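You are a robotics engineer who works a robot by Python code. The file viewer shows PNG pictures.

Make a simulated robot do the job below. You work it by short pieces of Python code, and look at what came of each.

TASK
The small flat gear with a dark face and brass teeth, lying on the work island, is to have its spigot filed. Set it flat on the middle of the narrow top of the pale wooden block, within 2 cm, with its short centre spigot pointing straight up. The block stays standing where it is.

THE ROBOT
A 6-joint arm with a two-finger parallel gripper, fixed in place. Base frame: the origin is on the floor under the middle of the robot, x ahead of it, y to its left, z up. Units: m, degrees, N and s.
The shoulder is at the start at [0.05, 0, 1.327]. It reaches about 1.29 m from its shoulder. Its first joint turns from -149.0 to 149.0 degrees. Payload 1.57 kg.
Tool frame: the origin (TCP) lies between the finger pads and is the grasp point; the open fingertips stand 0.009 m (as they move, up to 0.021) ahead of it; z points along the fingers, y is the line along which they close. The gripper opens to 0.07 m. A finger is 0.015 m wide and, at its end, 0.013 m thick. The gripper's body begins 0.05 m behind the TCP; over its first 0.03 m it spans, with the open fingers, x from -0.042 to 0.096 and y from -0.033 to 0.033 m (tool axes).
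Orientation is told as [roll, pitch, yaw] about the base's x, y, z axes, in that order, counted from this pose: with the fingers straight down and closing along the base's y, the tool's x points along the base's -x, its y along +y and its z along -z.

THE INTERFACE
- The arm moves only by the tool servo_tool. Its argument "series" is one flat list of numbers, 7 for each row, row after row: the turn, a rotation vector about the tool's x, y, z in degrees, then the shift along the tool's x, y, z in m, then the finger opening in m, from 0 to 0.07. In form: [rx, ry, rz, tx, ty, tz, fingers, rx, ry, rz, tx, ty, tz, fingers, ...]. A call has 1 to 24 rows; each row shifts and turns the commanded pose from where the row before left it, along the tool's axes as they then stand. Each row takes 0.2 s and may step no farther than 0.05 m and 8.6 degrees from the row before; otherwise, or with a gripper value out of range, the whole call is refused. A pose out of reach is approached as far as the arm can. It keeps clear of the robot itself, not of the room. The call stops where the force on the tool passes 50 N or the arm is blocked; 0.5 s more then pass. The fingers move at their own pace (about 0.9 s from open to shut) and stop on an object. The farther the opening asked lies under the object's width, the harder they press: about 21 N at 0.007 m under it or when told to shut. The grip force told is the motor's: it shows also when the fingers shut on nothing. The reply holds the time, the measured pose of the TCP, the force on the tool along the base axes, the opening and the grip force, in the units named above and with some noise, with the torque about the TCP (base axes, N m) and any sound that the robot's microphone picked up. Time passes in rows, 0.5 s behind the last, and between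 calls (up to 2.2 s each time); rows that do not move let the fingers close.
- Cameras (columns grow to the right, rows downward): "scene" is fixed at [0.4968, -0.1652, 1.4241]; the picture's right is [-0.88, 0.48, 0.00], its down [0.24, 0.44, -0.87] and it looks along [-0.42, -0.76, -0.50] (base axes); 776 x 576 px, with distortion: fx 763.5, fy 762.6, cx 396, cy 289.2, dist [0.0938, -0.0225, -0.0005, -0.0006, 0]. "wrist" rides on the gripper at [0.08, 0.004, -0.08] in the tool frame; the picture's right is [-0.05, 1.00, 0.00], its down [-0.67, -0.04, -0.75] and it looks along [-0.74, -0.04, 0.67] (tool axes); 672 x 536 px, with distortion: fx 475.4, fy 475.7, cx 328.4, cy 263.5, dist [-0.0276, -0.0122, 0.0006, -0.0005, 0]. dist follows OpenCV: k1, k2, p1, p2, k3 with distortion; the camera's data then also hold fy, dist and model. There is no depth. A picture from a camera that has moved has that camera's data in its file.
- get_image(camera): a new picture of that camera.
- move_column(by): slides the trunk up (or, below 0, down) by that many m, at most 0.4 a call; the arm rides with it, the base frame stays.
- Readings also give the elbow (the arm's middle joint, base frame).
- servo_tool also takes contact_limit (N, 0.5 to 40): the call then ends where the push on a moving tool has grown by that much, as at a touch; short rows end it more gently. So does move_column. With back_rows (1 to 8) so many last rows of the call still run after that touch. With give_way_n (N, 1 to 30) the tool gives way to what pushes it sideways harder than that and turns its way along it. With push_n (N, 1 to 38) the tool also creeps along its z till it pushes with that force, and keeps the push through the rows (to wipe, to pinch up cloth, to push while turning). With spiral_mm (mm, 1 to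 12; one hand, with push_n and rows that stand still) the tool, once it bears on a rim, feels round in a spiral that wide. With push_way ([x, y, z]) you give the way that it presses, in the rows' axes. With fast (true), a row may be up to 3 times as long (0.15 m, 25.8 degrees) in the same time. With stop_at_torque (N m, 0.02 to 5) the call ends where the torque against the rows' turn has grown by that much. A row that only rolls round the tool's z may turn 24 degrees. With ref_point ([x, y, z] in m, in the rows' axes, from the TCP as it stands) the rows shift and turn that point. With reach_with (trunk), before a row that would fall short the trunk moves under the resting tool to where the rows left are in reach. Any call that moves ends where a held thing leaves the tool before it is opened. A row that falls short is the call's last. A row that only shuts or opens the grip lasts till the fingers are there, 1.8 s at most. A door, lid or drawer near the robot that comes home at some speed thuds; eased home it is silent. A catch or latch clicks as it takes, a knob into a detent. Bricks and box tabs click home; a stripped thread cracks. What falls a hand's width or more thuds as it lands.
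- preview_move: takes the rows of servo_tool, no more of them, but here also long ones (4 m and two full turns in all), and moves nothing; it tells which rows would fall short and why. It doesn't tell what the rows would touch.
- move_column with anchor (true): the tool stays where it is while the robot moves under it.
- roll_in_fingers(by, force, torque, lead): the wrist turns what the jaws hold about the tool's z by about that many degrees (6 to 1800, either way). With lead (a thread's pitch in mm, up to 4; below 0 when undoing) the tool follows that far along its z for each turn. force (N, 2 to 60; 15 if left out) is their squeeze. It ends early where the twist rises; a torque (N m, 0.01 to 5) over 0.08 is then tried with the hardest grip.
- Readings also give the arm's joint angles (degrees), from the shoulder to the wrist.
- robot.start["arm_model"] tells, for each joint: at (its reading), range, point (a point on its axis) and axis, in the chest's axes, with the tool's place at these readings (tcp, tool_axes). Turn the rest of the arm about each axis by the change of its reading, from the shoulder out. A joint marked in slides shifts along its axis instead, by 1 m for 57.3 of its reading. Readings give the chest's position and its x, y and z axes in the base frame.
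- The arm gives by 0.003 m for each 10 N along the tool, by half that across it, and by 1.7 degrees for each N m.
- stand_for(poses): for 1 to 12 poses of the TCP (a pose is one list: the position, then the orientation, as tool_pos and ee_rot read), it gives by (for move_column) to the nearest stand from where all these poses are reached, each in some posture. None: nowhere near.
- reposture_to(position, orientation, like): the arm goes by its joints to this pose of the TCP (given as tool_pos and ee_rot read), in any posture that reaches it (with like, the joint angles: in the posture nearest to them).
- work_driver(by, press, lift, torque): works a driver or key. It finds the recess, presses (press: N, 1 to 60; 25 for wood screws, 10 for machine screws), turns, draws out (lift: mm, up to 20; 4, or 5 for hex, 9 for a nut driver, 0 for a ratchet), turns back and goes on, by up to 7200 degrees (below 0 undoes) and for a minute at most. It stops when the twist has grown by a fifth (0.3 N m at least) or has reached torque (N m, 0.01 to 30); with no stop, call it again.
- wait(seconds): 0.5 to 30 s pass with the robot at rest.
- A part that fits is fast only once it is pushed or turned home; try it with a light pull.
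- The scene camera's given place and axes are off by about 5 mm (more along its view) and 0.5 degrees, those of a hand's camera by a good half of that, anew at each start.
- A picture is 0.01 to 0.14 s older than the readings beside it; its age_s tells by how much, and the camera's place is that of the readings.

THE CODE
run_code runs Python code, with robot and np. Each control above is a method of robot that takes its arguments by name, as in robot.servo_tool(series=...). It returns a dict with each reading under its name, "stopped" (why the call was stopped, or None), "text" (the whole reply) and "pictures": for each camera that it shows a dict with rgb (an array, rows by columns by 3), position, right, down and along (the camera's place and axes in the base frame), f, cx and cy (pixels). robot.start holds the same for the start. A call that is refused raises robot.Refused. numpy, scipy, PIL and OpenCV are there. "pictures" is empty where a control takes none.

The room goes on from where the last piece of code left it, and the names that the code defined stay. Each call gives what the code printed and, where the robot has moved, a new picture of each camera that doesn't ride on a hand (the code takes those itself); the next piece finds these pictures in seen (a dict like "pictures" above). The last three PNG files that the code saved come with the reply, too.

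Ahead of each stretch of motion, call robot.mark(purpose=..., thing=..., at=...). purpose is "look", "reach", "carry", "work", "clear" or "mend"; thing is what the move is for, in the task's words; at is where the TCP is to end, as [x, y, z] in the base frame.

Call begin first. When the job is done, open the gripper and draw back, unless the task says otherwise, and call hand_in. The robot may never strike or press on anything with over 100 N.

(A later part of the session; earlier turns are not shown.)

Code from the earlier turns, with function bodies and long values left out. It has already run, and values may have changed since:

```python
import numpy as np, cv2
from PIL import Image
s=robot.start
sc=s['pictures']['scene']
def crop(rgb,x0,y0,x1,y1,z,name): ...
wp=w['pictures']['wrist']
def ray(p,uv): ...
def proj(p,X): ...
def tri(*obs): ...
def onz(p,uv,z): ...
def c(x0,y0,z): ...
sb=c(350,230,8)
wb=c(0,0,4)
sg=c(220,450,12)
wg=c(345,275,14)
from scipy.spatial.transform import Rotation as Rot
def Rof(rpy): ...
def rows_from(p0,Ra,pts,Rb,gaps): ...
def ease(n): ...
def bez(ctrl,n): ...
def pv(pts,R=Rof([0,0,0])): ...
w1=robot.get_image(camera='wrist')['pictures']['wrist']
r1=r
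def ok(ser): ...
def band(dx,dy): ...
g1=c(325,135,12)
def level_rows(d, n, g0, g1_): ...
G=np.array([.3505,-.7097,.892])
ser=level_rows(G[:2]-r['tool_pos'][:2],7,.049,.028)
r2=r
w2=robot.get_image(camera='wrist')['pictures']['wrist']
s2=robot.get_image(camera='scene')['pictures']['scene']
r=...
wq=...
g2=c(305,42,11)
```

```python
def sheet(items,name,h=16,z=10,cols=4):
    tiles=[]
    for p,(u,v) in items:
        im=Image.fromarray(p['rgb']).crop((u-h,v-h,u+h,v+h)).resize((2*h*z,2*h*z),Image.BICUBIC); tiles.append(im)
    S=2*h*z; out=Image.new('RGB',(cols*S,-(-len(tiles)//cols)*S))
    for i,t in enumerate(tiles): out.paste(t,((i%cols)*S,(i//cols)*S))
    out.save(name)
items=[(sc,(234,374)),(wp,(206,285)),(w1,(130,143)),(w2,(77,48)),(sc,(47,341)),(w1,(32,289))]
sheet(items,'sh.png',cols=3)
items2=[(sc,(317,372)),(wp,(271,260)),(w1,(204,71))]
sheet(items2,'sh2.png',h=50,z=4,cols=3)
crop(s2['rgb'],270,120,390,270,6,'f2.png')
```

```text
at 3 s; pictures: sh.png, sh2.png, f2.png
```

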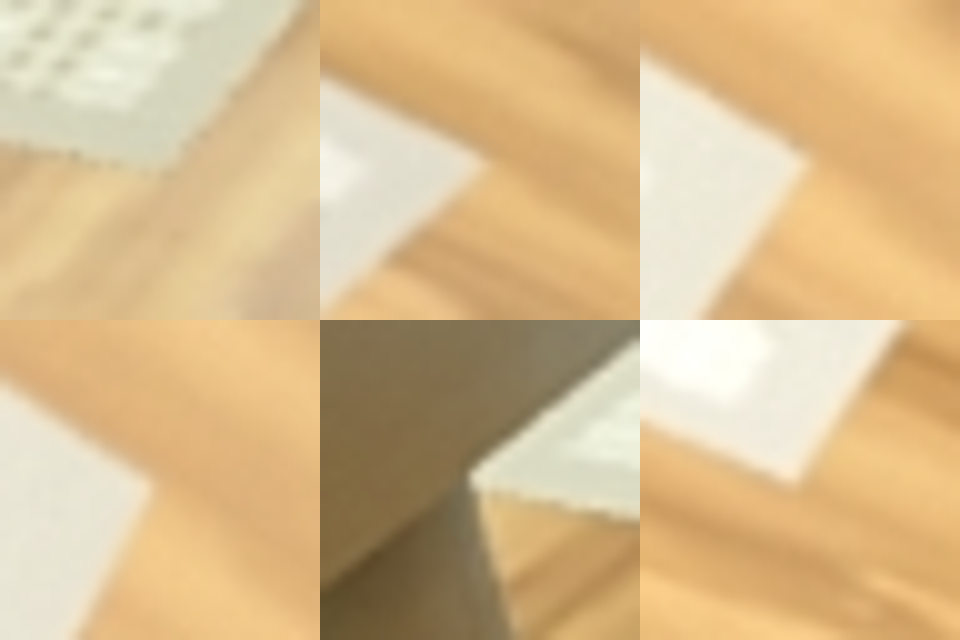

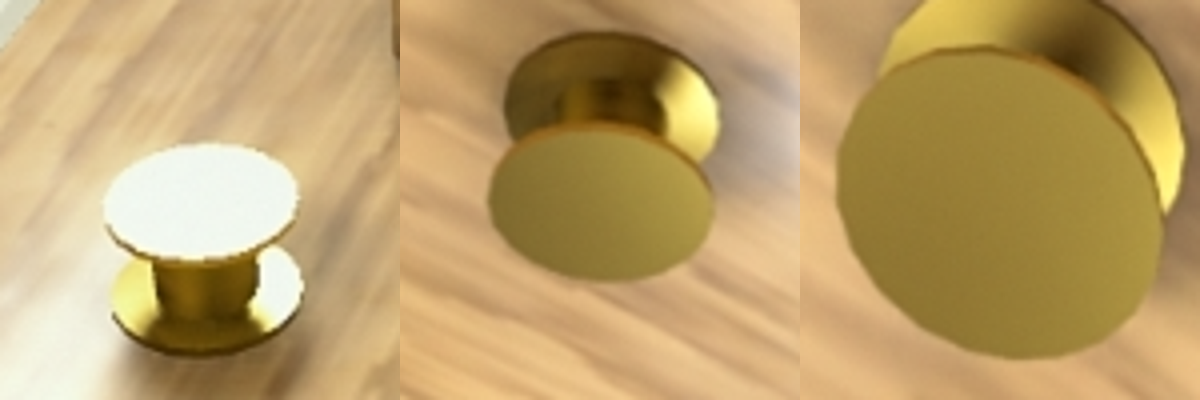

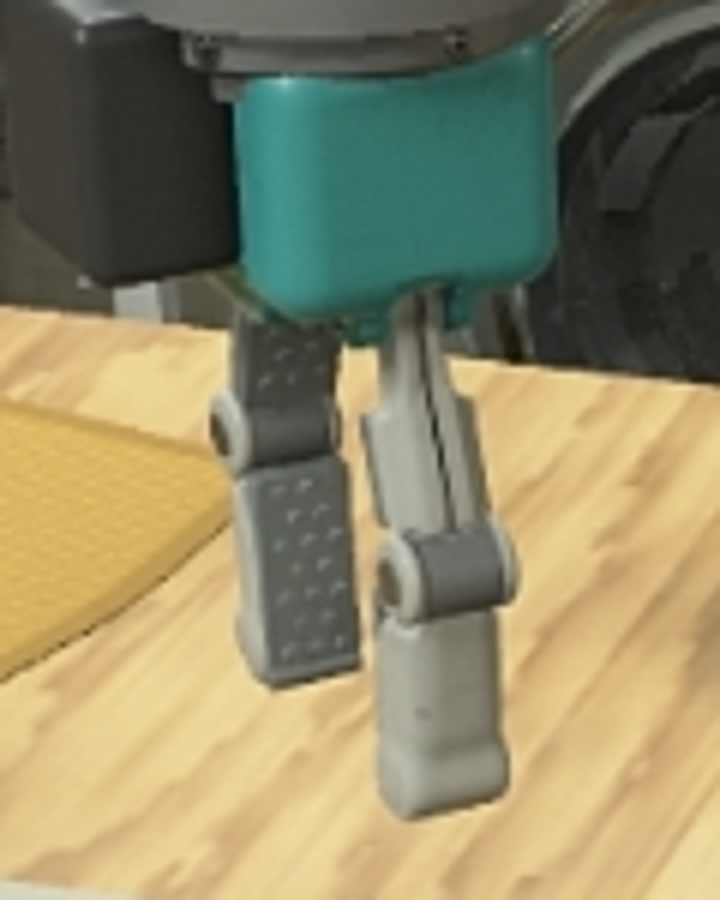

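```python
from scipy.optimize import least_squares
cams={'sc':sc,'wp':wp,'w1':w1,'w2':w2}
def t_(u,v,X,Y,h=16,z=10): return (u-h+X/z-.5,v-h+Y/z-.5)
obs={'face':{'sc':sg(486,416),'wp':wg(457,396),'w1':g1(436,433),'w2':g2(443,454)},
'spig':{'sc':sg(472,283),'wp':wg(467,527),'w1':g1(443,555),'w2':g2(449,558)},
'cloth':{'sc':t_(234,374,165,172),'wp':t_(206,285,172,163),'w1':t_(130,143,169,161),'w2':t_(77,48,158,164)},
'spool':{'sc':t_(317,372,202,200,50,4),'wp':t_(271,260,201,208,50,4),'w1':t_(204,71,200,208,50,4)},
'A':{'sc':sb(343,513),'wp':wb(648,729)},'B':{'sc':sb(346,884),'wp':wb(725,519)},'C':{'sc':sb(569,478),'wp':wb(14,58)}}
def adj(p,e,j=None):
    M=np.stack([p['right'],p['down'],p['along']],1); M2=M@Rot.from_rotvec(e[3:]).as_matrix()
    pos=p['position']+M@e[:3]
    if j is not None: pos=pos+j[:3]; M2=Rot.from_rotvec(j[3:]).as_matrix()@M2
    q=dict(p); q.update(position=pos,right=M2[:,0],down=M2[:,1],along=M2[:,2]); return q
def BA(extra=None):
    names=list(obs); X0=np.array([tri(*[(cams[k],uv) for k,uv in obs[n].items()])[0] for n in names])
    ws=[k for k in cams if k!='sc']
    def un(x):
        es,ew=x[:6],x[6:12];J=x[12:12+6*len(ws)].reshape(-1,6);X=x[12+6*len(ws):].reshape(-1,3)
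        C={'sc':adj(sc,es)}; C.update({k:adj(cams[k],ew,J[i]) for i,k in enumerate(ws)})
        return es,ew,J,dict(zip(names,X)),C
    def f(x):
        es,ew,J,X,C=un(x); res=[]
        for n in names:
            for k,uv in obs[n].items(): res+=list((proj(C[k],X[n])[0]-uv)/.5)
        res+=list(es/np.r_[.004,.004,.007,[np.radians(.4)]*3])+list(ew/np.r_[.002,.002,.004,[np.radians(.25)]*3])
        res+=list((J/np.r_[[.0005]*3,[np.radians(.1)]*3]).ravel())
        res+=[(X['B'][2]-X['C'][2])/.0005,(X['cloth'][2]-.0005-X['B'][2])/.001]+list((X['A']-X['B'])[:2]/.0005)
        if extra: res+=extra(X,C)
        return np.array(res)
    o=least_squares(f,np.r_[np.zeros(12+6*len(ws)),X0.ravel()],x_scale=.001)
    es,ew,J,X,C=un(o.x); sd=np.sqrt(np.diag(np.linalg.inv(o.jac.T@o.jac)))[12+6*len(ws):].reshape(-1,3)
    print('cost',o.cost,'es',es[:3],np.degrees(es[3:]),'ew',ew[:3],np.degrees(ew[3:]))
    for n,d in zip(names,sd): print(n,X[n],d)
    return es,ew,X,C
es,ew,X,Cm=BA()
```

```text
cost 6.095653788578812 es [-0.0002  0.0037 -0.0029] [ 0.0189 -0.1237  0.0976] ew [-0.0006  0.0003 -0.0028] [0.0514 0.1753 0.0046]
face [ 0.3525 -0.7082  0.8902] [0.003  0.0025 0.0032]
spig [ 0.3525 -0.7083  0.9041] [0.003  0.0024 0.0031]
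cloth [ 0.3169 -0.8991  0.885 ] [0.0032 0.0027 0.0034]
spool [ 0.2453 -0.8142  0.9179] [0.0029 0.0024 0.0031]
A [ 0.1185 -0.8726  0.9531] [0.003  0.0024 0.0031]
B [ 0.1185 -0.8728  0.885 ] [0.003  0.0025 0.0033]
C [ 0.0214 -0.9704  0.8848] [0.0031 0.0029 0.0034]
at 3 s; pictures: none, as the robot has not moved
```

```python
G=np.array([.3525,-.7083,.890])
robot.mark(purpose='reach',thing='small flat gear',at=[0.3525,-0.7083,0.914])
try:
    r=robot.reposture_to(position=[float(G[0]),float(G[1]),1.1395],orientation=[0,0,0],like=r2['joint angles']); print(r['text'])
    r3=r; w3=robot.get_image(camera='wrist')['pictures']['wrist']
    s3=robot.get_image(camera='scene')['pictures']['scene']
    if r['stopped'] is None and np.linalg.norm(np.array(r['tool_pos'][:2])-G[:2])<.01:
        r=robot.move_column(by=0.945-r['tool_pos'][2]); print(r['text'])
        w4=robot.get_image(camera='wrist')['pictures']['wrist']; Image.fromarray(w4['rgb']).save('w4.png')
        s4=robot.get_image(camera='scene')['pictures']['scene']
        r4=r
except robot.Refused as e: print('refused',e)
```

```text
t: 4.4
tool_pos: [0.3526, -0.7085, 1.1403]
ee_rot: [0.1, -0.1, -0.1]
force: [-0.6, -0.3, 0.2]
ft_torque: [-0.01, -0.03, 0.01]
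finger_gap: 0.0367
gripper_force: 0.0
joint angles: [66.8, 0.0, 9.4, 7.2, 0.0, -90.1, -66.8]
elbow: [0.3125, -0.6164, 1.3256]
trunk travel left (down, up): [-0.822, 0.148]
chest position: [0.0006, -0.0001, 1.3272]
chest axes: [[1.0, -0.0001, 0.0001], [0.0001, 1.0, 0.0], [-0.0001, 0.0, 1.0]]
t: 7.1
tool_pos: [0.3524, -0.7087, 0.9452]
ee_rot: [0.1, -0.1, 0.0]
force: [-0.1, 1.1, 0.2]
ft_torque: [0.01, 0.0, 0.01]
finger_gap: 0.0367
gripper_force: 0.1
joint angles: [66.9, 0.0, 9.4, 7.2, 0.0, -90.0, -66.9]
elbow: [0.3152, -0.6163, 1.1312]
trunk travel left (down, up): [-0.626, 0.344]
chest position: [0.0001, -0.0007, 1.1313]
chest axes: [[1.0, -0.0001, 0.0], [0.0001, 1.0, 0.0], [0.0, 0.0, 1.0]]
at 7 s; pictures: scene, w4.png
```

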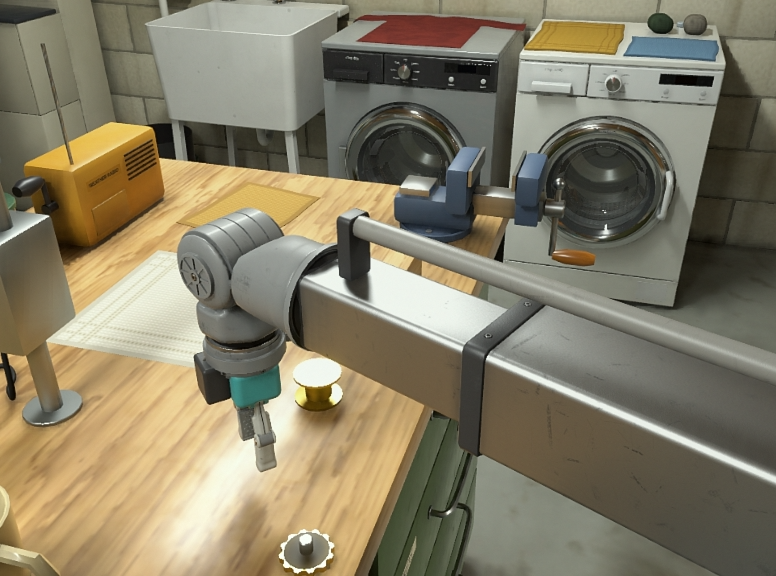

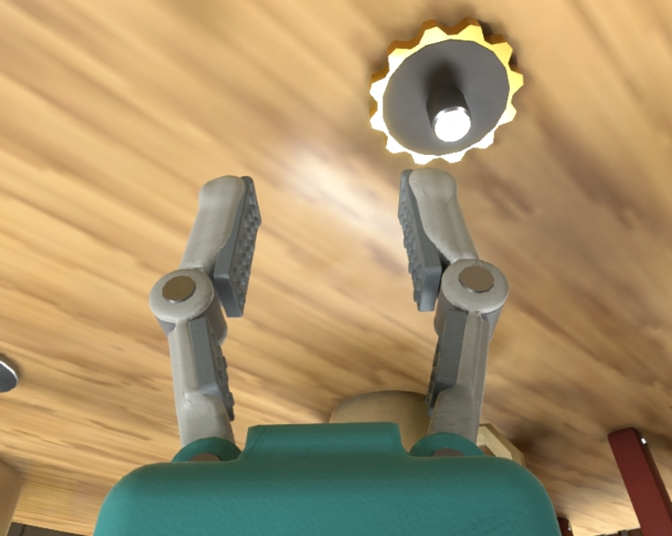

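```python
Image.fromarray(s3['rgb']).save('s3.png')
s5=robot.get_image(camera='scene')['pictures']['scene']; w5=robot.get_image(camera='wrist')['pictures']['wrist']
a=np.hstack([x['rgb'][515:576,270:345] for x in (s4,s5)])
Image.fromarray(a).resize((a.shape[1]*9,a.shape[0]*9),Image.BICUBIC).save('g5s.png')
a=np.hstack([x['rgb'][5:180,360:535] for x in (w4,w5)])
Image.fromarray(a).resize((a.shape[1]*4,a.shape[0]*4),Image.BICUBIC).save('g5w.png')
print(tri((adj(sc,es),(306,551)),(adj(w5,ew),(446,98))))
print(w4['position'],w5['position'])
```

```text
(array([ 0.3486, -0.6537,  0.8596]), [np.float64(0.01901118028017688), np.float64(0.019011180280177006)])
[ 0.2727 -0.7041  1.0261] [ 0.2727 -0.7041  1.0261]
at 7 s; pictures: s3.png, g5s.png, g5w.png
```

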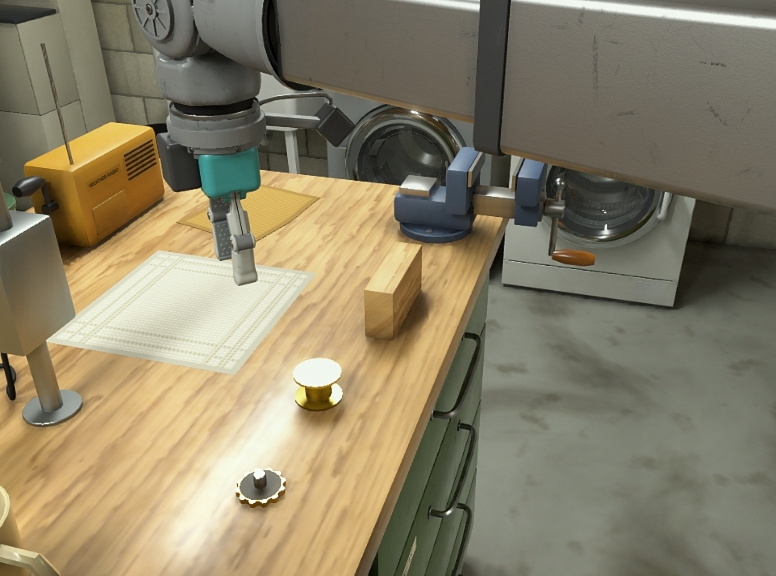

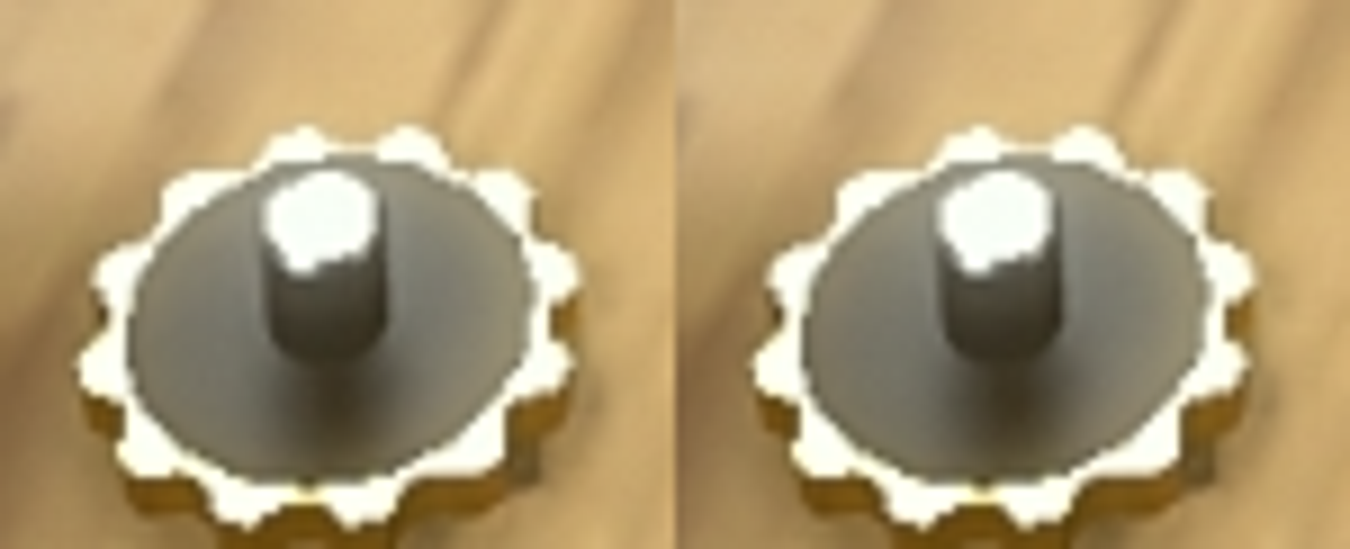

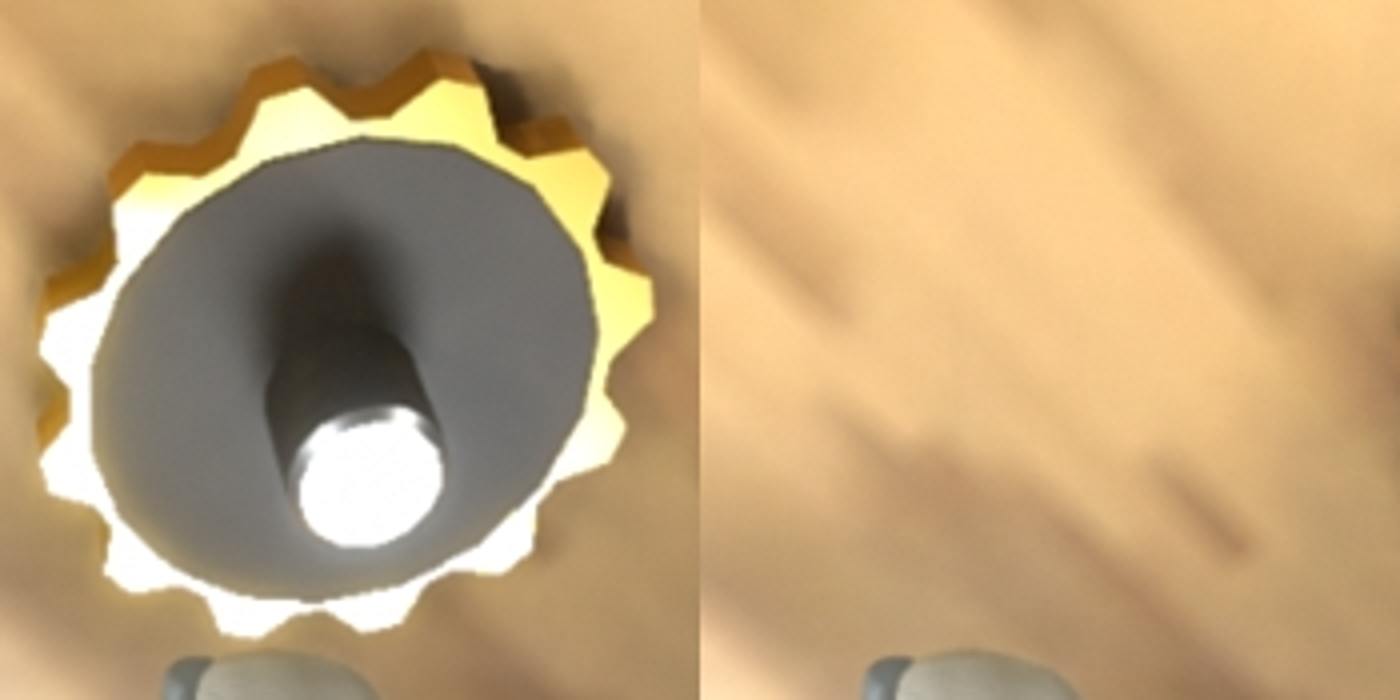

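```python
w6=robot.get_image(camera='wrist')['pictures']['wrist']
Image.fromarray(np.hstack([w5['rgb'],w6['rgb']])).save('w5.png')
g5s=c(270,515,9)
P=onz(adj(sc,es),g5s(330,320),.890);print(P,proj(adj(w6,ew),P))
u,v=proj(adj(w6,ew),P)[0].astype(int)
x0=min(u-100,672-200); y0=max(v-100,0); print(x0,y0)
crop(w6['rgb'],x0,y0,x0+200,y0+200,5,'g6.png')
```

```text
[ 0.3441 -0.6131  0.89  ] [[635.6647  77.0571]]
472 0
at 7 s; pictures: w5.png, g6.png
```

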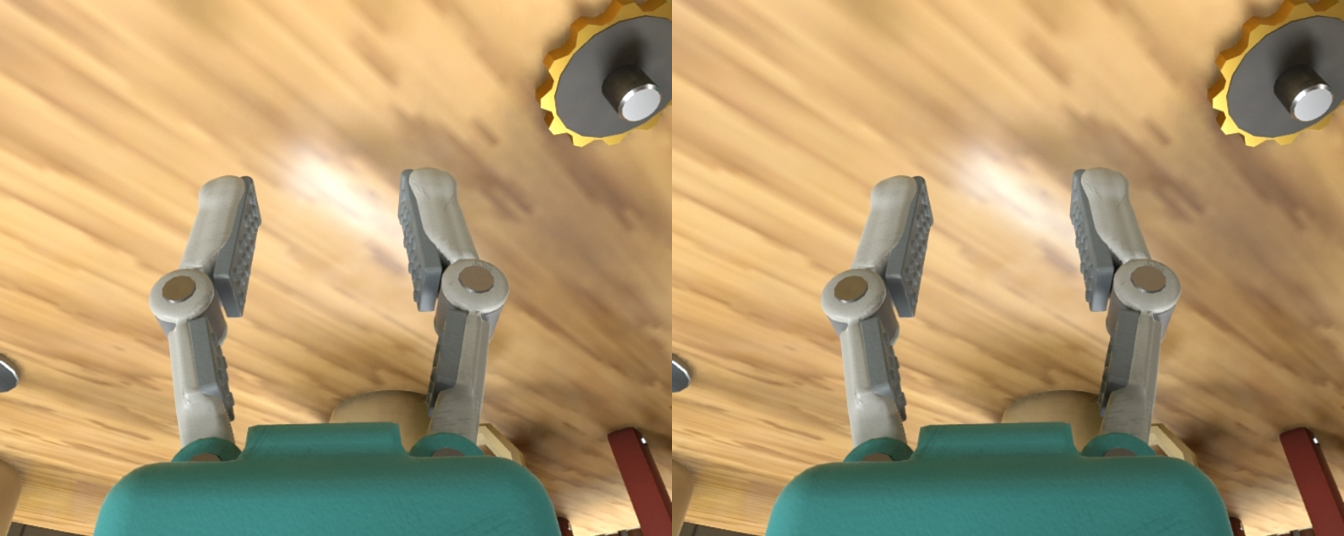

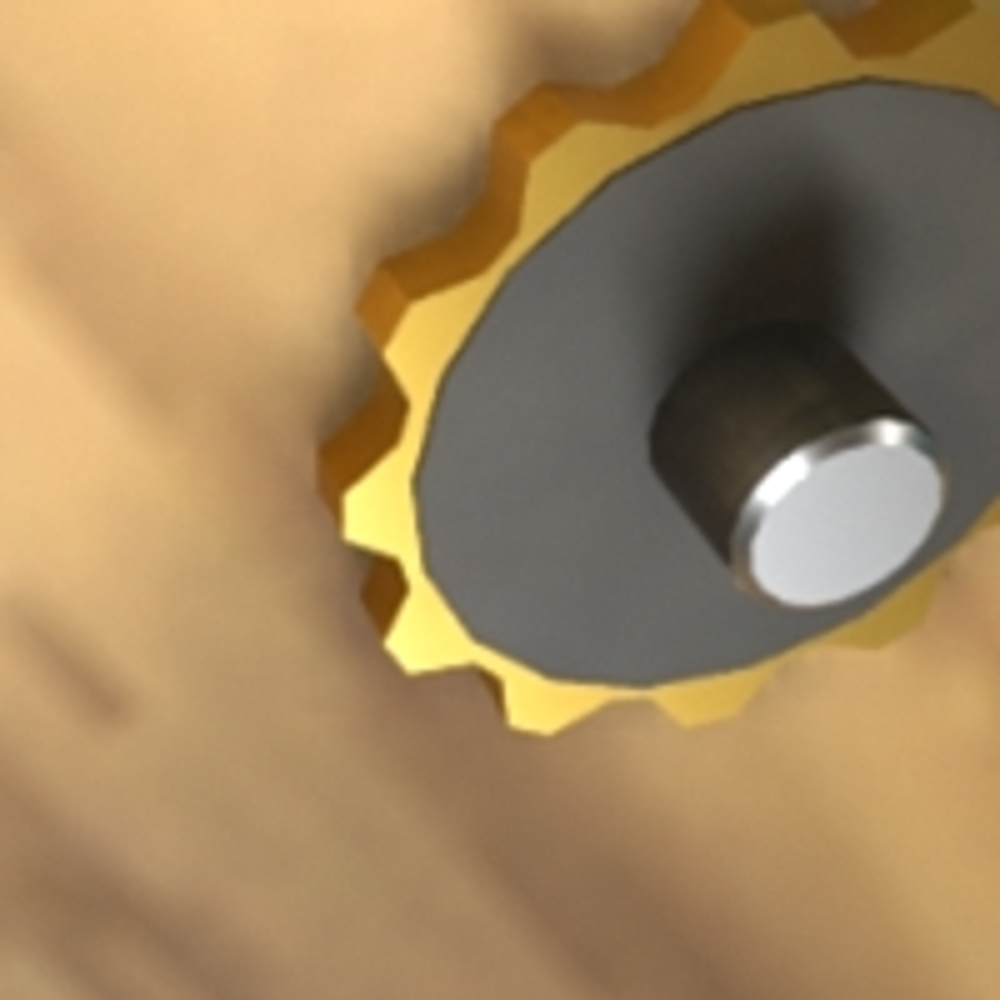

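```python
sheet([(s2,(322,205)),(s3,(225,230)),(s5,(252,432))],'sh.png',h=30,z=8,cols=3)
sheet([(w6,(179,289)),(w6,(477,279))],'sh2.png',h=30,z=8,cols=2)
crop(s3['rgb'],195,190,275,295,9,'f3.png')
```

```text
at 7 s; pictures: sh.png, sh2.png, f3.png
```

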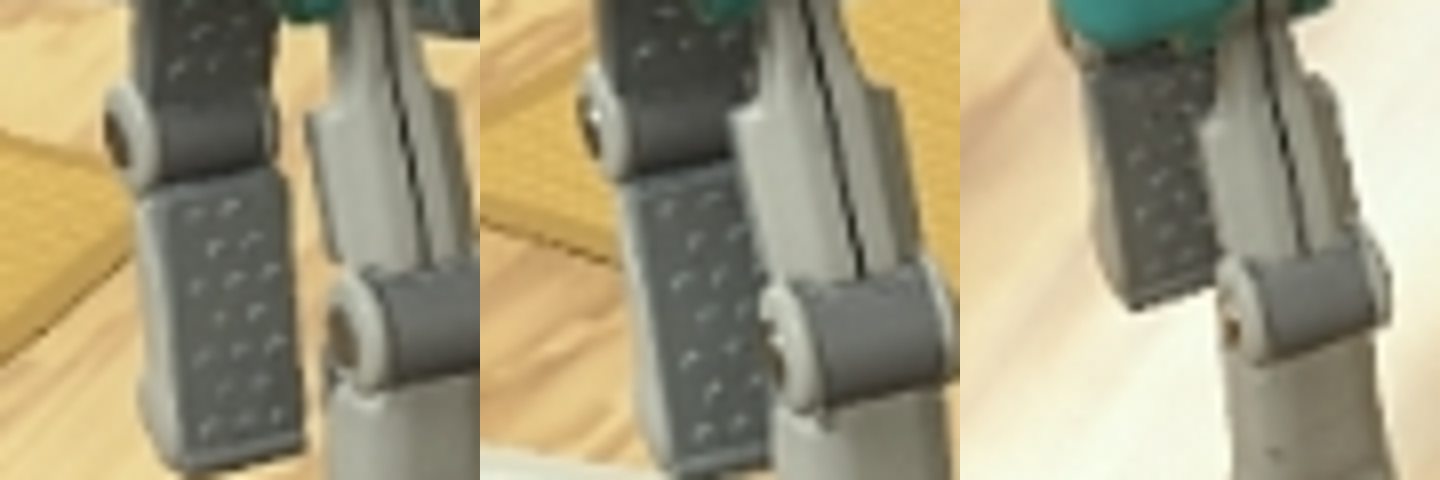

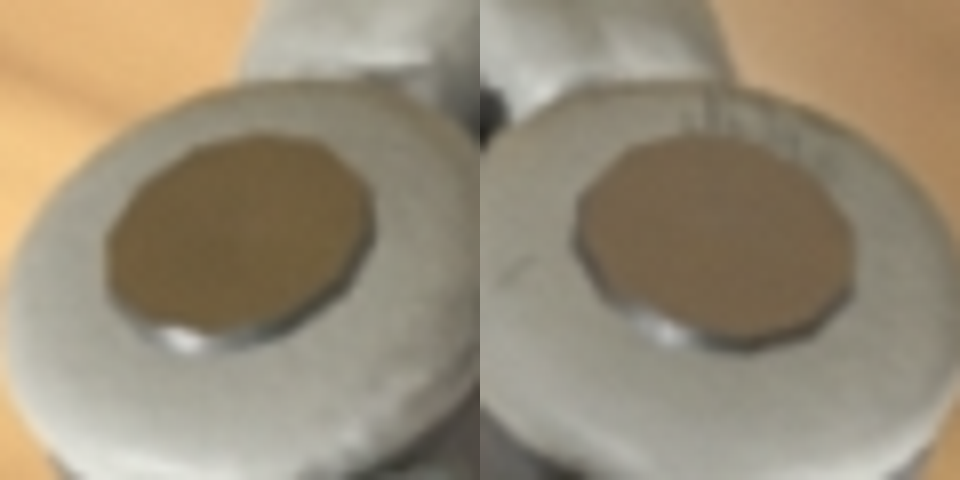

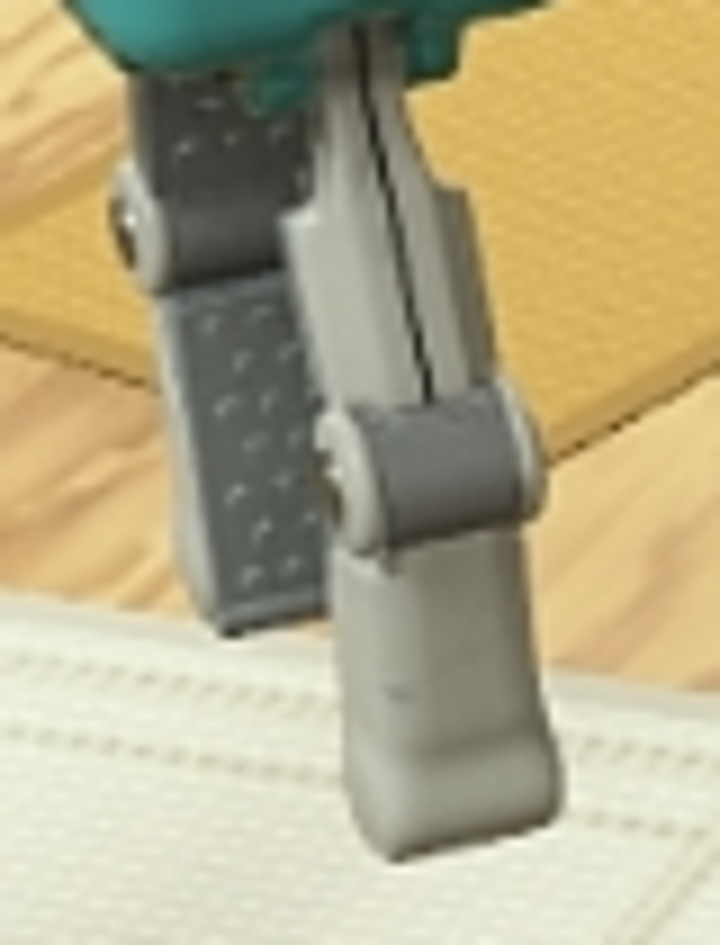

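```python
g6=c(472,0,5)
cams['w6']=w6
obs['spig2']={'sc':g5s(321,220),'w6':g6(846,525)}
T8=lambda u,v,X,Y:t_(u,v,X,Y,30,8)
hs=[(r2,-1,T8(322,205,117,141)),(r2,1,T8(322,205,343,338)),(r3,-1,T8(225,230,109,130)),(r3,1,T8(225,230,294,358)),(r4,1,T8(252,432,270,322))]
hw=[(-1,T8(179,289,238,233)),(1,T8(477,279,238,234))]
tips=[(r2,T8(322,205,245,465)),(r4,T8(252,432,222,300))]
def tp(r,v): return np.array(r['tool_pos'])+Rof(r['ee_rot'])@np.array(v)
def hinge_res(C,h):
    res=[]
    for rr,sgn,uv in hs: res+=list((proj(C['sc'],tp(rr,[-h[0],sgn*h[1],h[2]]))[0]-uv)/.8)
    for sgn,uv in hw: res+=list((proj(C['w6'],tp(r4,[h[0],sgn*h[1],h[2]]))[0]-uv)/2)
    return np.array(res)
def hinge(C):
    h=np.array([.01,.027,-.02])
    for it in range(3):
        f0=hinge_res(C,h);J=np.stack([(hinge_res(C,h+1e-5*e)-f0)/1e-5 for e in np.eye(3)],1);h=h-np.linalg.lstsq(J,f0,rcond=None)[0]
    return h
def extra(X,C): return list(hinge_res(C,hinge(C)))+[(X['spig2'][2]-X['spig'][2])/.0005]
es,ew,X,Cm=BA(extra)
print(hinge(Cm),hinge_res(Cm,hinge(Cm)))
for rr,uv in tips:
    o,d=ray(Cm['sc'],uv); y=rr['tool_pos'][1]-.0367/2; P=o+d*(y-o[1])/d[1]; print('pad end',P-rr['tool_pos'])
T=np.array([onz(Cm['sc'],sb(*q),X['A'][2]) for q in [(343,513),(116,479),(371,94),(574,121)]]);print(T,T.mean(0))
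```

```text
cost 12.351859337448998 es [-0.0022  0.0051 -0.0062] [ 0.0966 -0.0361  0.2815] ew [-0.0007  0.0002 -0.0043] [ 0.0195 -0.0255  0.004 ]
face [ 0.354  -0.7101  0.8883] [0.0008 0.0011 0.0025]
spig [ 0.354  -0.7101  0.902 ] [0.0008 0.0011 0.0024]
cloth [ 0.3176 -0.9026  0.8833] [0.001  0.0013 0.0027]
spool [ 0.2457 -0.8166  0.9162] [0.0009 0.001  0.0025]
A [ 0.1181 -0.875   0.9517] [0.0011 0.0011 0.0026]
B [ 0.1181 -0.8752  0.8831] [0.0011 0.0011 0.0027]
C [ 0.02   -0.9736  0.8829] [0.0013 0.0016 0.0028]
spig2 [ 0.3461 -0.6149  0.9015] [0.0007 0.0009 0.0024]
[ 0.0099  0.0298 -0.0237] [ 0.5625  0.4758  0.9728  0.4881 -0.7879 -0.1683 -0.618  -0.3616  0.0019
 -0.3043 -0.0332  0.1455 -0.0381 -0.1125]
pad end [ 0.0022 -0.0183 -0.0121]
pad end [ 0.0023 -0.0183 -0.0129]
[[ 0.1178 -0.8756  0.9517]
 [ 0.1436 -0.9021  0.9517]
 [ 0.044  -1.0016  0.9517]
 [ 0.0184 -0.9752  0.9517]] [ 0.081  -0.9386  0.9517]
at 7 s; pictures: none, as the robot has not moved
```

```python
def in_tool(cam,rr,uv,x):
    o,d=ray(cam,uv);R=Rof(rr['ee_rot']);o=R.T@(o-rr['tool_pos']);d=R.T@d;return o+d*(x-o[0])/d[0]
for g,uvs in [(.0695,[(81,334),(579,319)]),(.0489,[(145,299),(511,288)]),(.0367,[(178.3,287.6),(476.3,277.8)])]:
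    print(g,[in_tool(Cm['w6'],r4,uv,.0099) for uv in uvs])
G=X['spig2'].copy()
robot.mark(purpose='reach',thing='small flat gear',at=[float(G[0]),float(G[1]),0.911])
try:
    r=robot.reposture_to(position=[float(G[0]),float(G[1]),0.9445],orientation=[0,0,0],like=r4['joint angles']); print(r['text'])
    r7=r; w7=robot.get_image(camera='wrist')['pictures']['wrist']; Image.fromarray(w7['rgb']).save('w7.png')
    crop(w7['rgb'],230,10,430,210,5,'g7.png')
except robot.Refused as e: print('refused',e)
```

```text
0.0695 [array([ 0.0099, -0.0465, -0.0342]), array([ 0.0099,  0.0464, -0.0343])]
0.0489 [array([ 0.0099, -0.0361, -0.0263]), array([ 0.0099,  0.036 , -0.0266])]
0.0367 [array([ 0.0099, -0.0298, -0.0236]), array([ 0.0099,  0.0299, -0.0237])]
t: 8.8
tool_pos: [0.3444, -0.6156, 0.9447]
ee_rot: [0.0, -0.1, 0.0]
force: [-0.6, -0.2, 0.1]
ft_torque: [-0.01, 0.01, 0.01]
finger_gap: 0.0367
gripper_force: 0.0
joint angles: [64.3, 0.0, 6.9, 4.7, 0.0, -90.0, -64.3]
elbow: [0.3032, -0.5269, 1.1329]
trunk travel left (down, up): [-0.626, 0.344]
chest position: [0.0001, -0.0007, 1.1313]
chest axes: [[1.0, -0.0001, 0.0], [0.0001, 1.0, 0.0], [0.0, 0.0, 1.0]]
at 9 s; pictures: scene, w7.png, g7.png
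```

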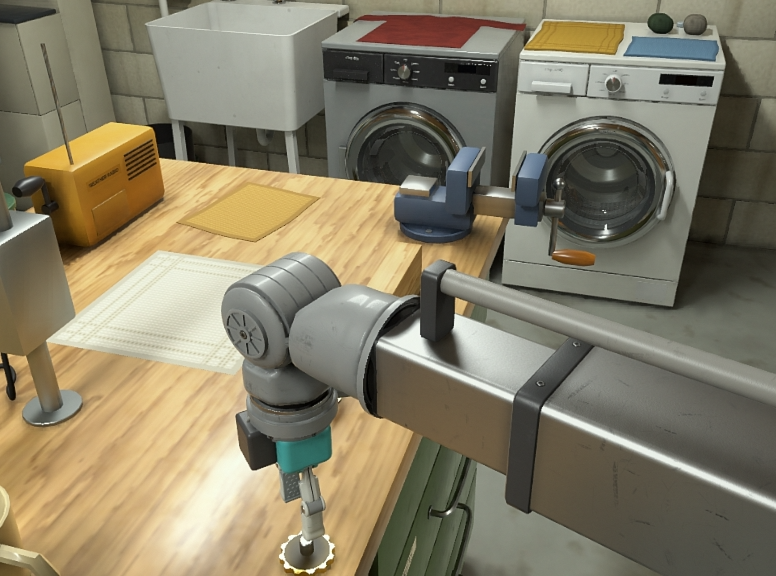

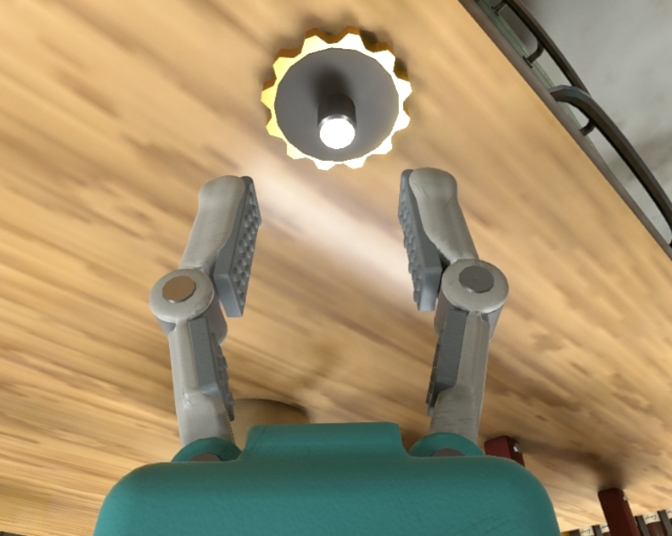

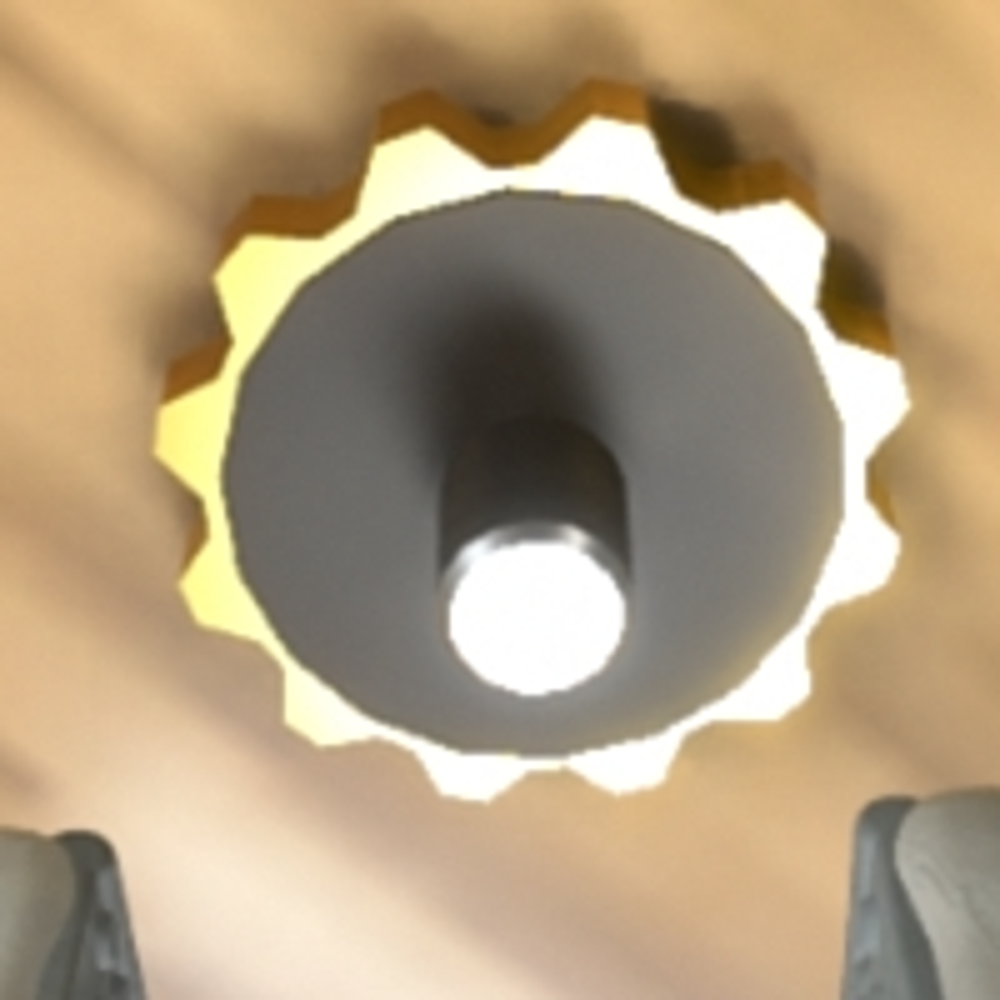

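```python
g7=c(230,10,5)
w7b=robot.get_image(camera='wrist')['pictures']['wrist']; crop(w7b['rgb'],230,10,430,210,5,'g7.png')
print(w7['position'],w7b['position'])
cams['w7']=w7; obs['spig2']['w7']=g7(537,619)
obs['tooth']={'w6':g6(341,497),'w7':g7(160,407)}
obs['toothb']={'w6':g6(317,452),'w7':g7(167,367)}
obs['v']={'w6':g6(866,79),'w7':g7(510,189)}
es,ew,X,Cm=BA(extra)
print(X['spig2']-r7['tool_pos'], hinge(Cm))
print('tips',in_tool(Cm['w7'],r7,g7(85,831),.006),in_tool(Cm['w7'],r7,g7(890,798),.006))
```

```text
[ 0.2653 -0.6114  1.0268] [ 0.2653 -0.6114  1.0268]
cost 1308.4625818379686 es [-0.0011  0.0085 -0.0072] [ 0.2964 -0.2169  0.2487] ew [-0.0002  0.0011 -0.0044] [ 0.0101 -0.0476 -0.3157]
face [ 0.3554 -0.7099  0.8876] [0.0008 0.0011 0.0024]
spig [ 0.3555 -0.7099  0.9013] [0.0008 0.0011 0.0024]
cloth [ 0.3196 -0.9033  0.8832] [0.001  0.0013 0.0026]
spool [ 0.2472 -0.8171  0.9158] [0.0008 0.001  0.0025]
A [ 0.1197 -0.876   0.9515] [0.001  0.0011 0.0026]
B [ 0.1196 -0.8764  0.8828] [0.001  0.0011 0.0027]
C [ 0.0214 -0.9758  0.8826] [0.0011 0.0016 0.0028]
spig2 [ 0.3474 -0.614   0.901 ] [0.0006 0.0007 0.0023]
tooth [ 0.348  -0.6395  0.8836] [0.0007 0.0006 0.0024]
toothb [ 0.3477 -0.6395  0.8784] [0.0007 0.0006 0.0024]
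v [ 0.3262 -0.6152  0.8877] [0.0007 0.0007 0.0024]
[ 0.003   0.0016 -0.0437] [ 0.0112  0.0298 -0.0226]
tips [ 0.006  -0.0209  0.0079] [0.006  0.0198 0.0092]
at 9 s; pictures: g7.png
```

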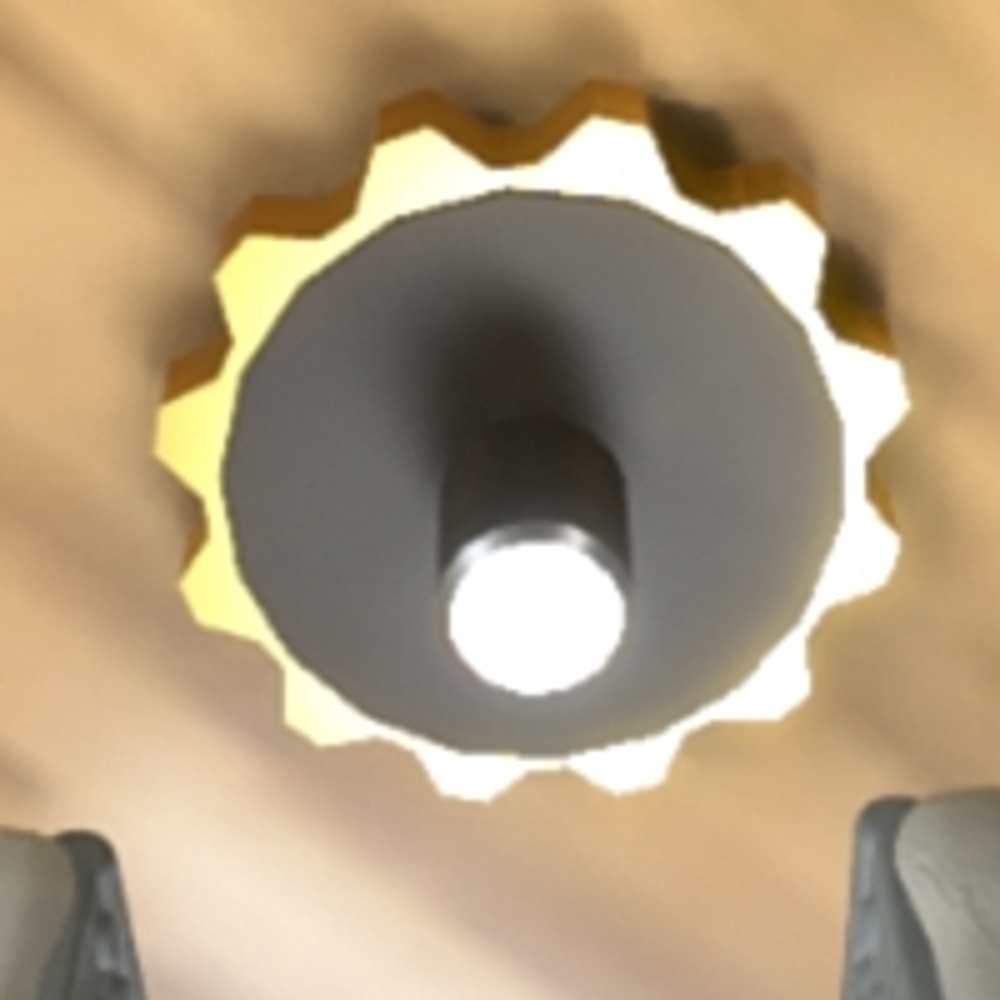

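```python
del obs['tooth'],obs['toothb']
es,ew,X,Cm=BA(extra)
print(X['spig2']-r7['tool_pos'], hinge(Cm))
def in_tool_y(cam,rr,uv,y):
    o,d=ray(cam,uv);R=Rof(rr['ee_rot']);o=R.T@(o-rr['tool_pos']);d=R.T@d;return o+d*(y-o[1])/d[1]
f2=c(270,120,6);f3=c(195,190,9)
for y in [.0183,.0195,.021]:
    print(y,'wrist',in_tool_y(Cm['w6'],r4,g7(108,838),-y),in_tool_y(Cm['w6'],r4,g7(864,805),y))
    print('  scene',in_tool_y(Cm['sc'],r2,f2(272,689),-y),in_tool_y(Cm['sc'],r2,f2(361,668),-y),in_tool_y(Cm['sc'],r3,f3(222,636),-y),in_tool_y(Cm['sc'],r4,T8(252,432,172,311),-y))
```

```text
cost 14.145002403165366 es [-0.0011  0.0057 -0.0069] [ 0.1154 -0.1008  0.2253] ew [-0.001   0.0003 -0.0045] [ 0.0813  0.0681 -0.023 ]
face [ 0.3539 -0.7096  0.8876] [0.0008 0.0011 0.0025]
spig [ 0.3539 -0.7097  0.9013] [0.0008 0.001  0.0024]
cloth [ 0.3177 -0.9024  0.8826] [0.001  0.0013 0.0026]
spool [ 0.2456 -0.8164  0.9156] [0.0009 0.001  0.0025]
A [ 0.118  -0.875   0.9513] [0.001  0.0011 0.0026]
B [ 0.118  -0.8753  0.8826] [0.001  0.0011 0.0027]
C [ 0.0198 -0.9739  0.8824] [0.0012 0.0016 0.0028]
spig2 [ 0.3458 -0.6142  0.9008] [0.0007 0.0007 0.0023]
v [ 0.3253 -0.6148  0.8861] [0.0007 0.0007 0.0024]
[ 0.0014  0.0014 -0.0439] [ 0.0097  0.0301 -0.0231]
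0.0183 wrist [ 0.012  -0.0183  0.0096] [0.0141 0.0183 0.0069]
  scene [-0.0091 -0.0183  0.0127] [ 0.0053 -0.0183  0.0125] [-0.0081 -0.0183  0.0132] [-0.0082 -0.0183  0.0129]
0.0195 wrist [ 0.0082 -0.0195  0.0145] [0.0081 0.0195 0.0147]
  scene [-0.0086 -0.0195  0.0133] [ 0.0059 -0.0195  0.0131] [-0.0078 -0.0195  0.0138] [-0.0079 -0.0195  0.0139]
0.021 wrist [ 0.0035 -0.021   0.0207] [0.0006 0.021  0.0246]
  scene [-0.008 -0.021  0.014] [ 0.0065 -0.021   0.0139] [-0.0075 -0.021   0.0146] [-0.0075 -0.021   0.0152]
at 9 s; pictures: none, as the robot has not moved
```

```python
robot.mark(purpose='reach',thing='small flat gear',at=[0.345,-0.615,0.907])
r=robot.move_column(by=0.9068-0.9452,contact_limit=4); print(r['text'])
r8=r; w8=robot.get_image(camera='wrist')['pictures']['wrist']; Image.fromarray(w8['rgb']).save('w8.png')
s8=robot.get_image(camera='scene')['pictures']['scene']; crop(s8['rgb'],260,480,360,576,9,'s8.png')
```

```text
t: 11.7
tool_pos: [0.3458, -0.6152, 0.9065]
ee_rot: [0.1, -0.1, 0.0]
force: [-0.3, 0.4, 0.8]
ft_torque: [-0.02, 0.02, 0.0]
finger_gap: 0.0367
gripper_force: 0.0
joint angles: [64.3, 0.0, 6.9, 4.7, 0.0, -90.0, -64.3]
elbow: [0.3012, -0.5253, 1.0947]
trunk travel left (down, up): [-0.588, 0.382]
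chest position: [0.0006, 0.0001, 1.0916]
chest axes: [[1.0, -0.0001, 0.0], [0.0001, 1.0, 0.0001], [0.0, -0.0001, 1.0]]
at 12 s; pictures: scene, w8.png, s8.png
```

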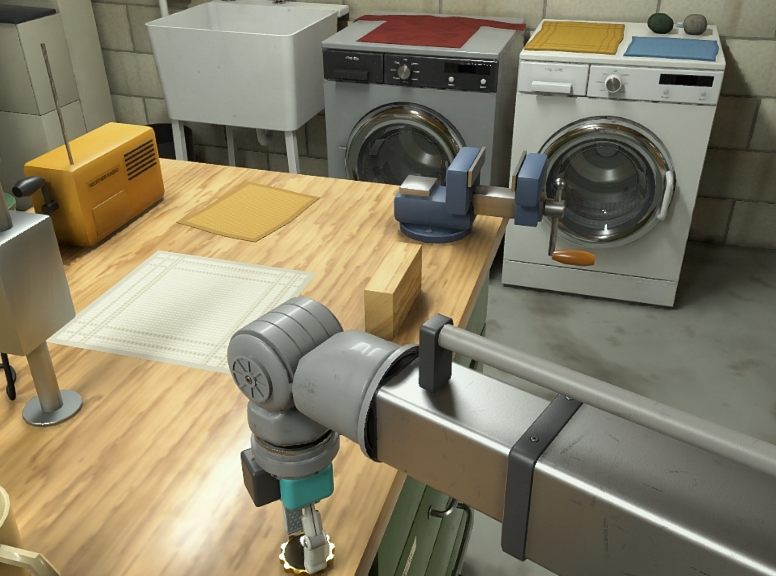

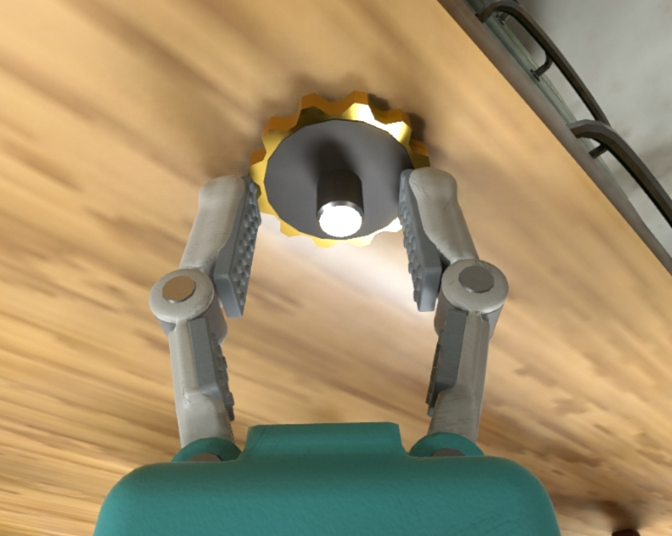

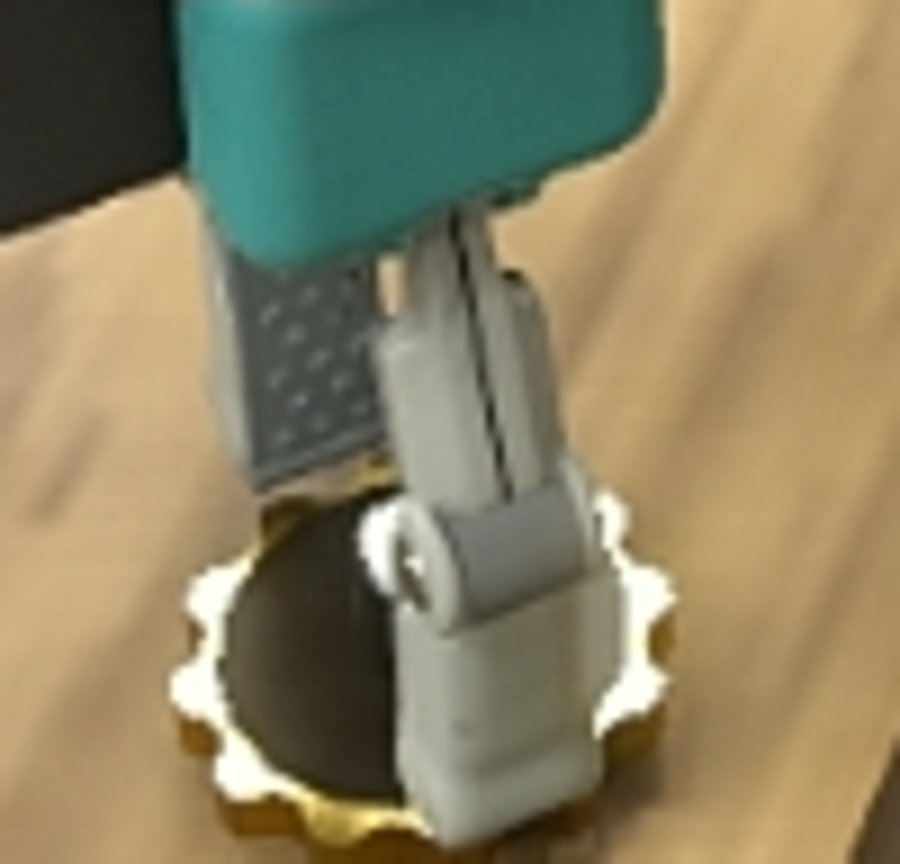

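```python
print(ok([0,0,0,0,0,0,0]))
r=robot.servo_tool(series=[0,0,0,0,0,0,0.0]); print(r['text'])
r9=r; w9=robot.get_image(camera='wrist')['pictures']['wrist']; crop(w9['rgb'],210,70,470,330,4,'w9.png')
s9=robot.get_image(camera='scene')['pictures']['scene']; crop(s9['rgb'],260,480,360,576,9,'s9.png')
crop(s9['rgb'],350,230,440,350,8,'block.png')
```

```text
every row is in reach
t: 12.7
tool_pos: [0.3458, -0.6151, 0.9067]
ee_rot: [0.0, -0.1, 0.0]
force: [0.6, -0.7, 1.4]
mean force: [0.01, -0.15, 0.57]
ft_torque: [0.01, 0.02, 0.02]
finger_gap: 0.0118
gripper_force: 20.4
joint angles: [64.3, 0.0, 6.9, 4.7, 0.0, -90.0, -64.3]
elbow: [0.3043, -0.5275, 1.0931]
joints allow a turn about the tool's z of: [230.0, -100.0]
trunk travel left (down, up): [-0.588, 0.382]
chest position: [0.0006, 0.0002, 1.0917]
chest axes: [[1.0, -0.0001, 0.0], [0.0001, 1.0, 0.0], [0.0, 0.0, 1.0]]
at 13 s; pictures: scene, w9.png, s9.png, block.png
```

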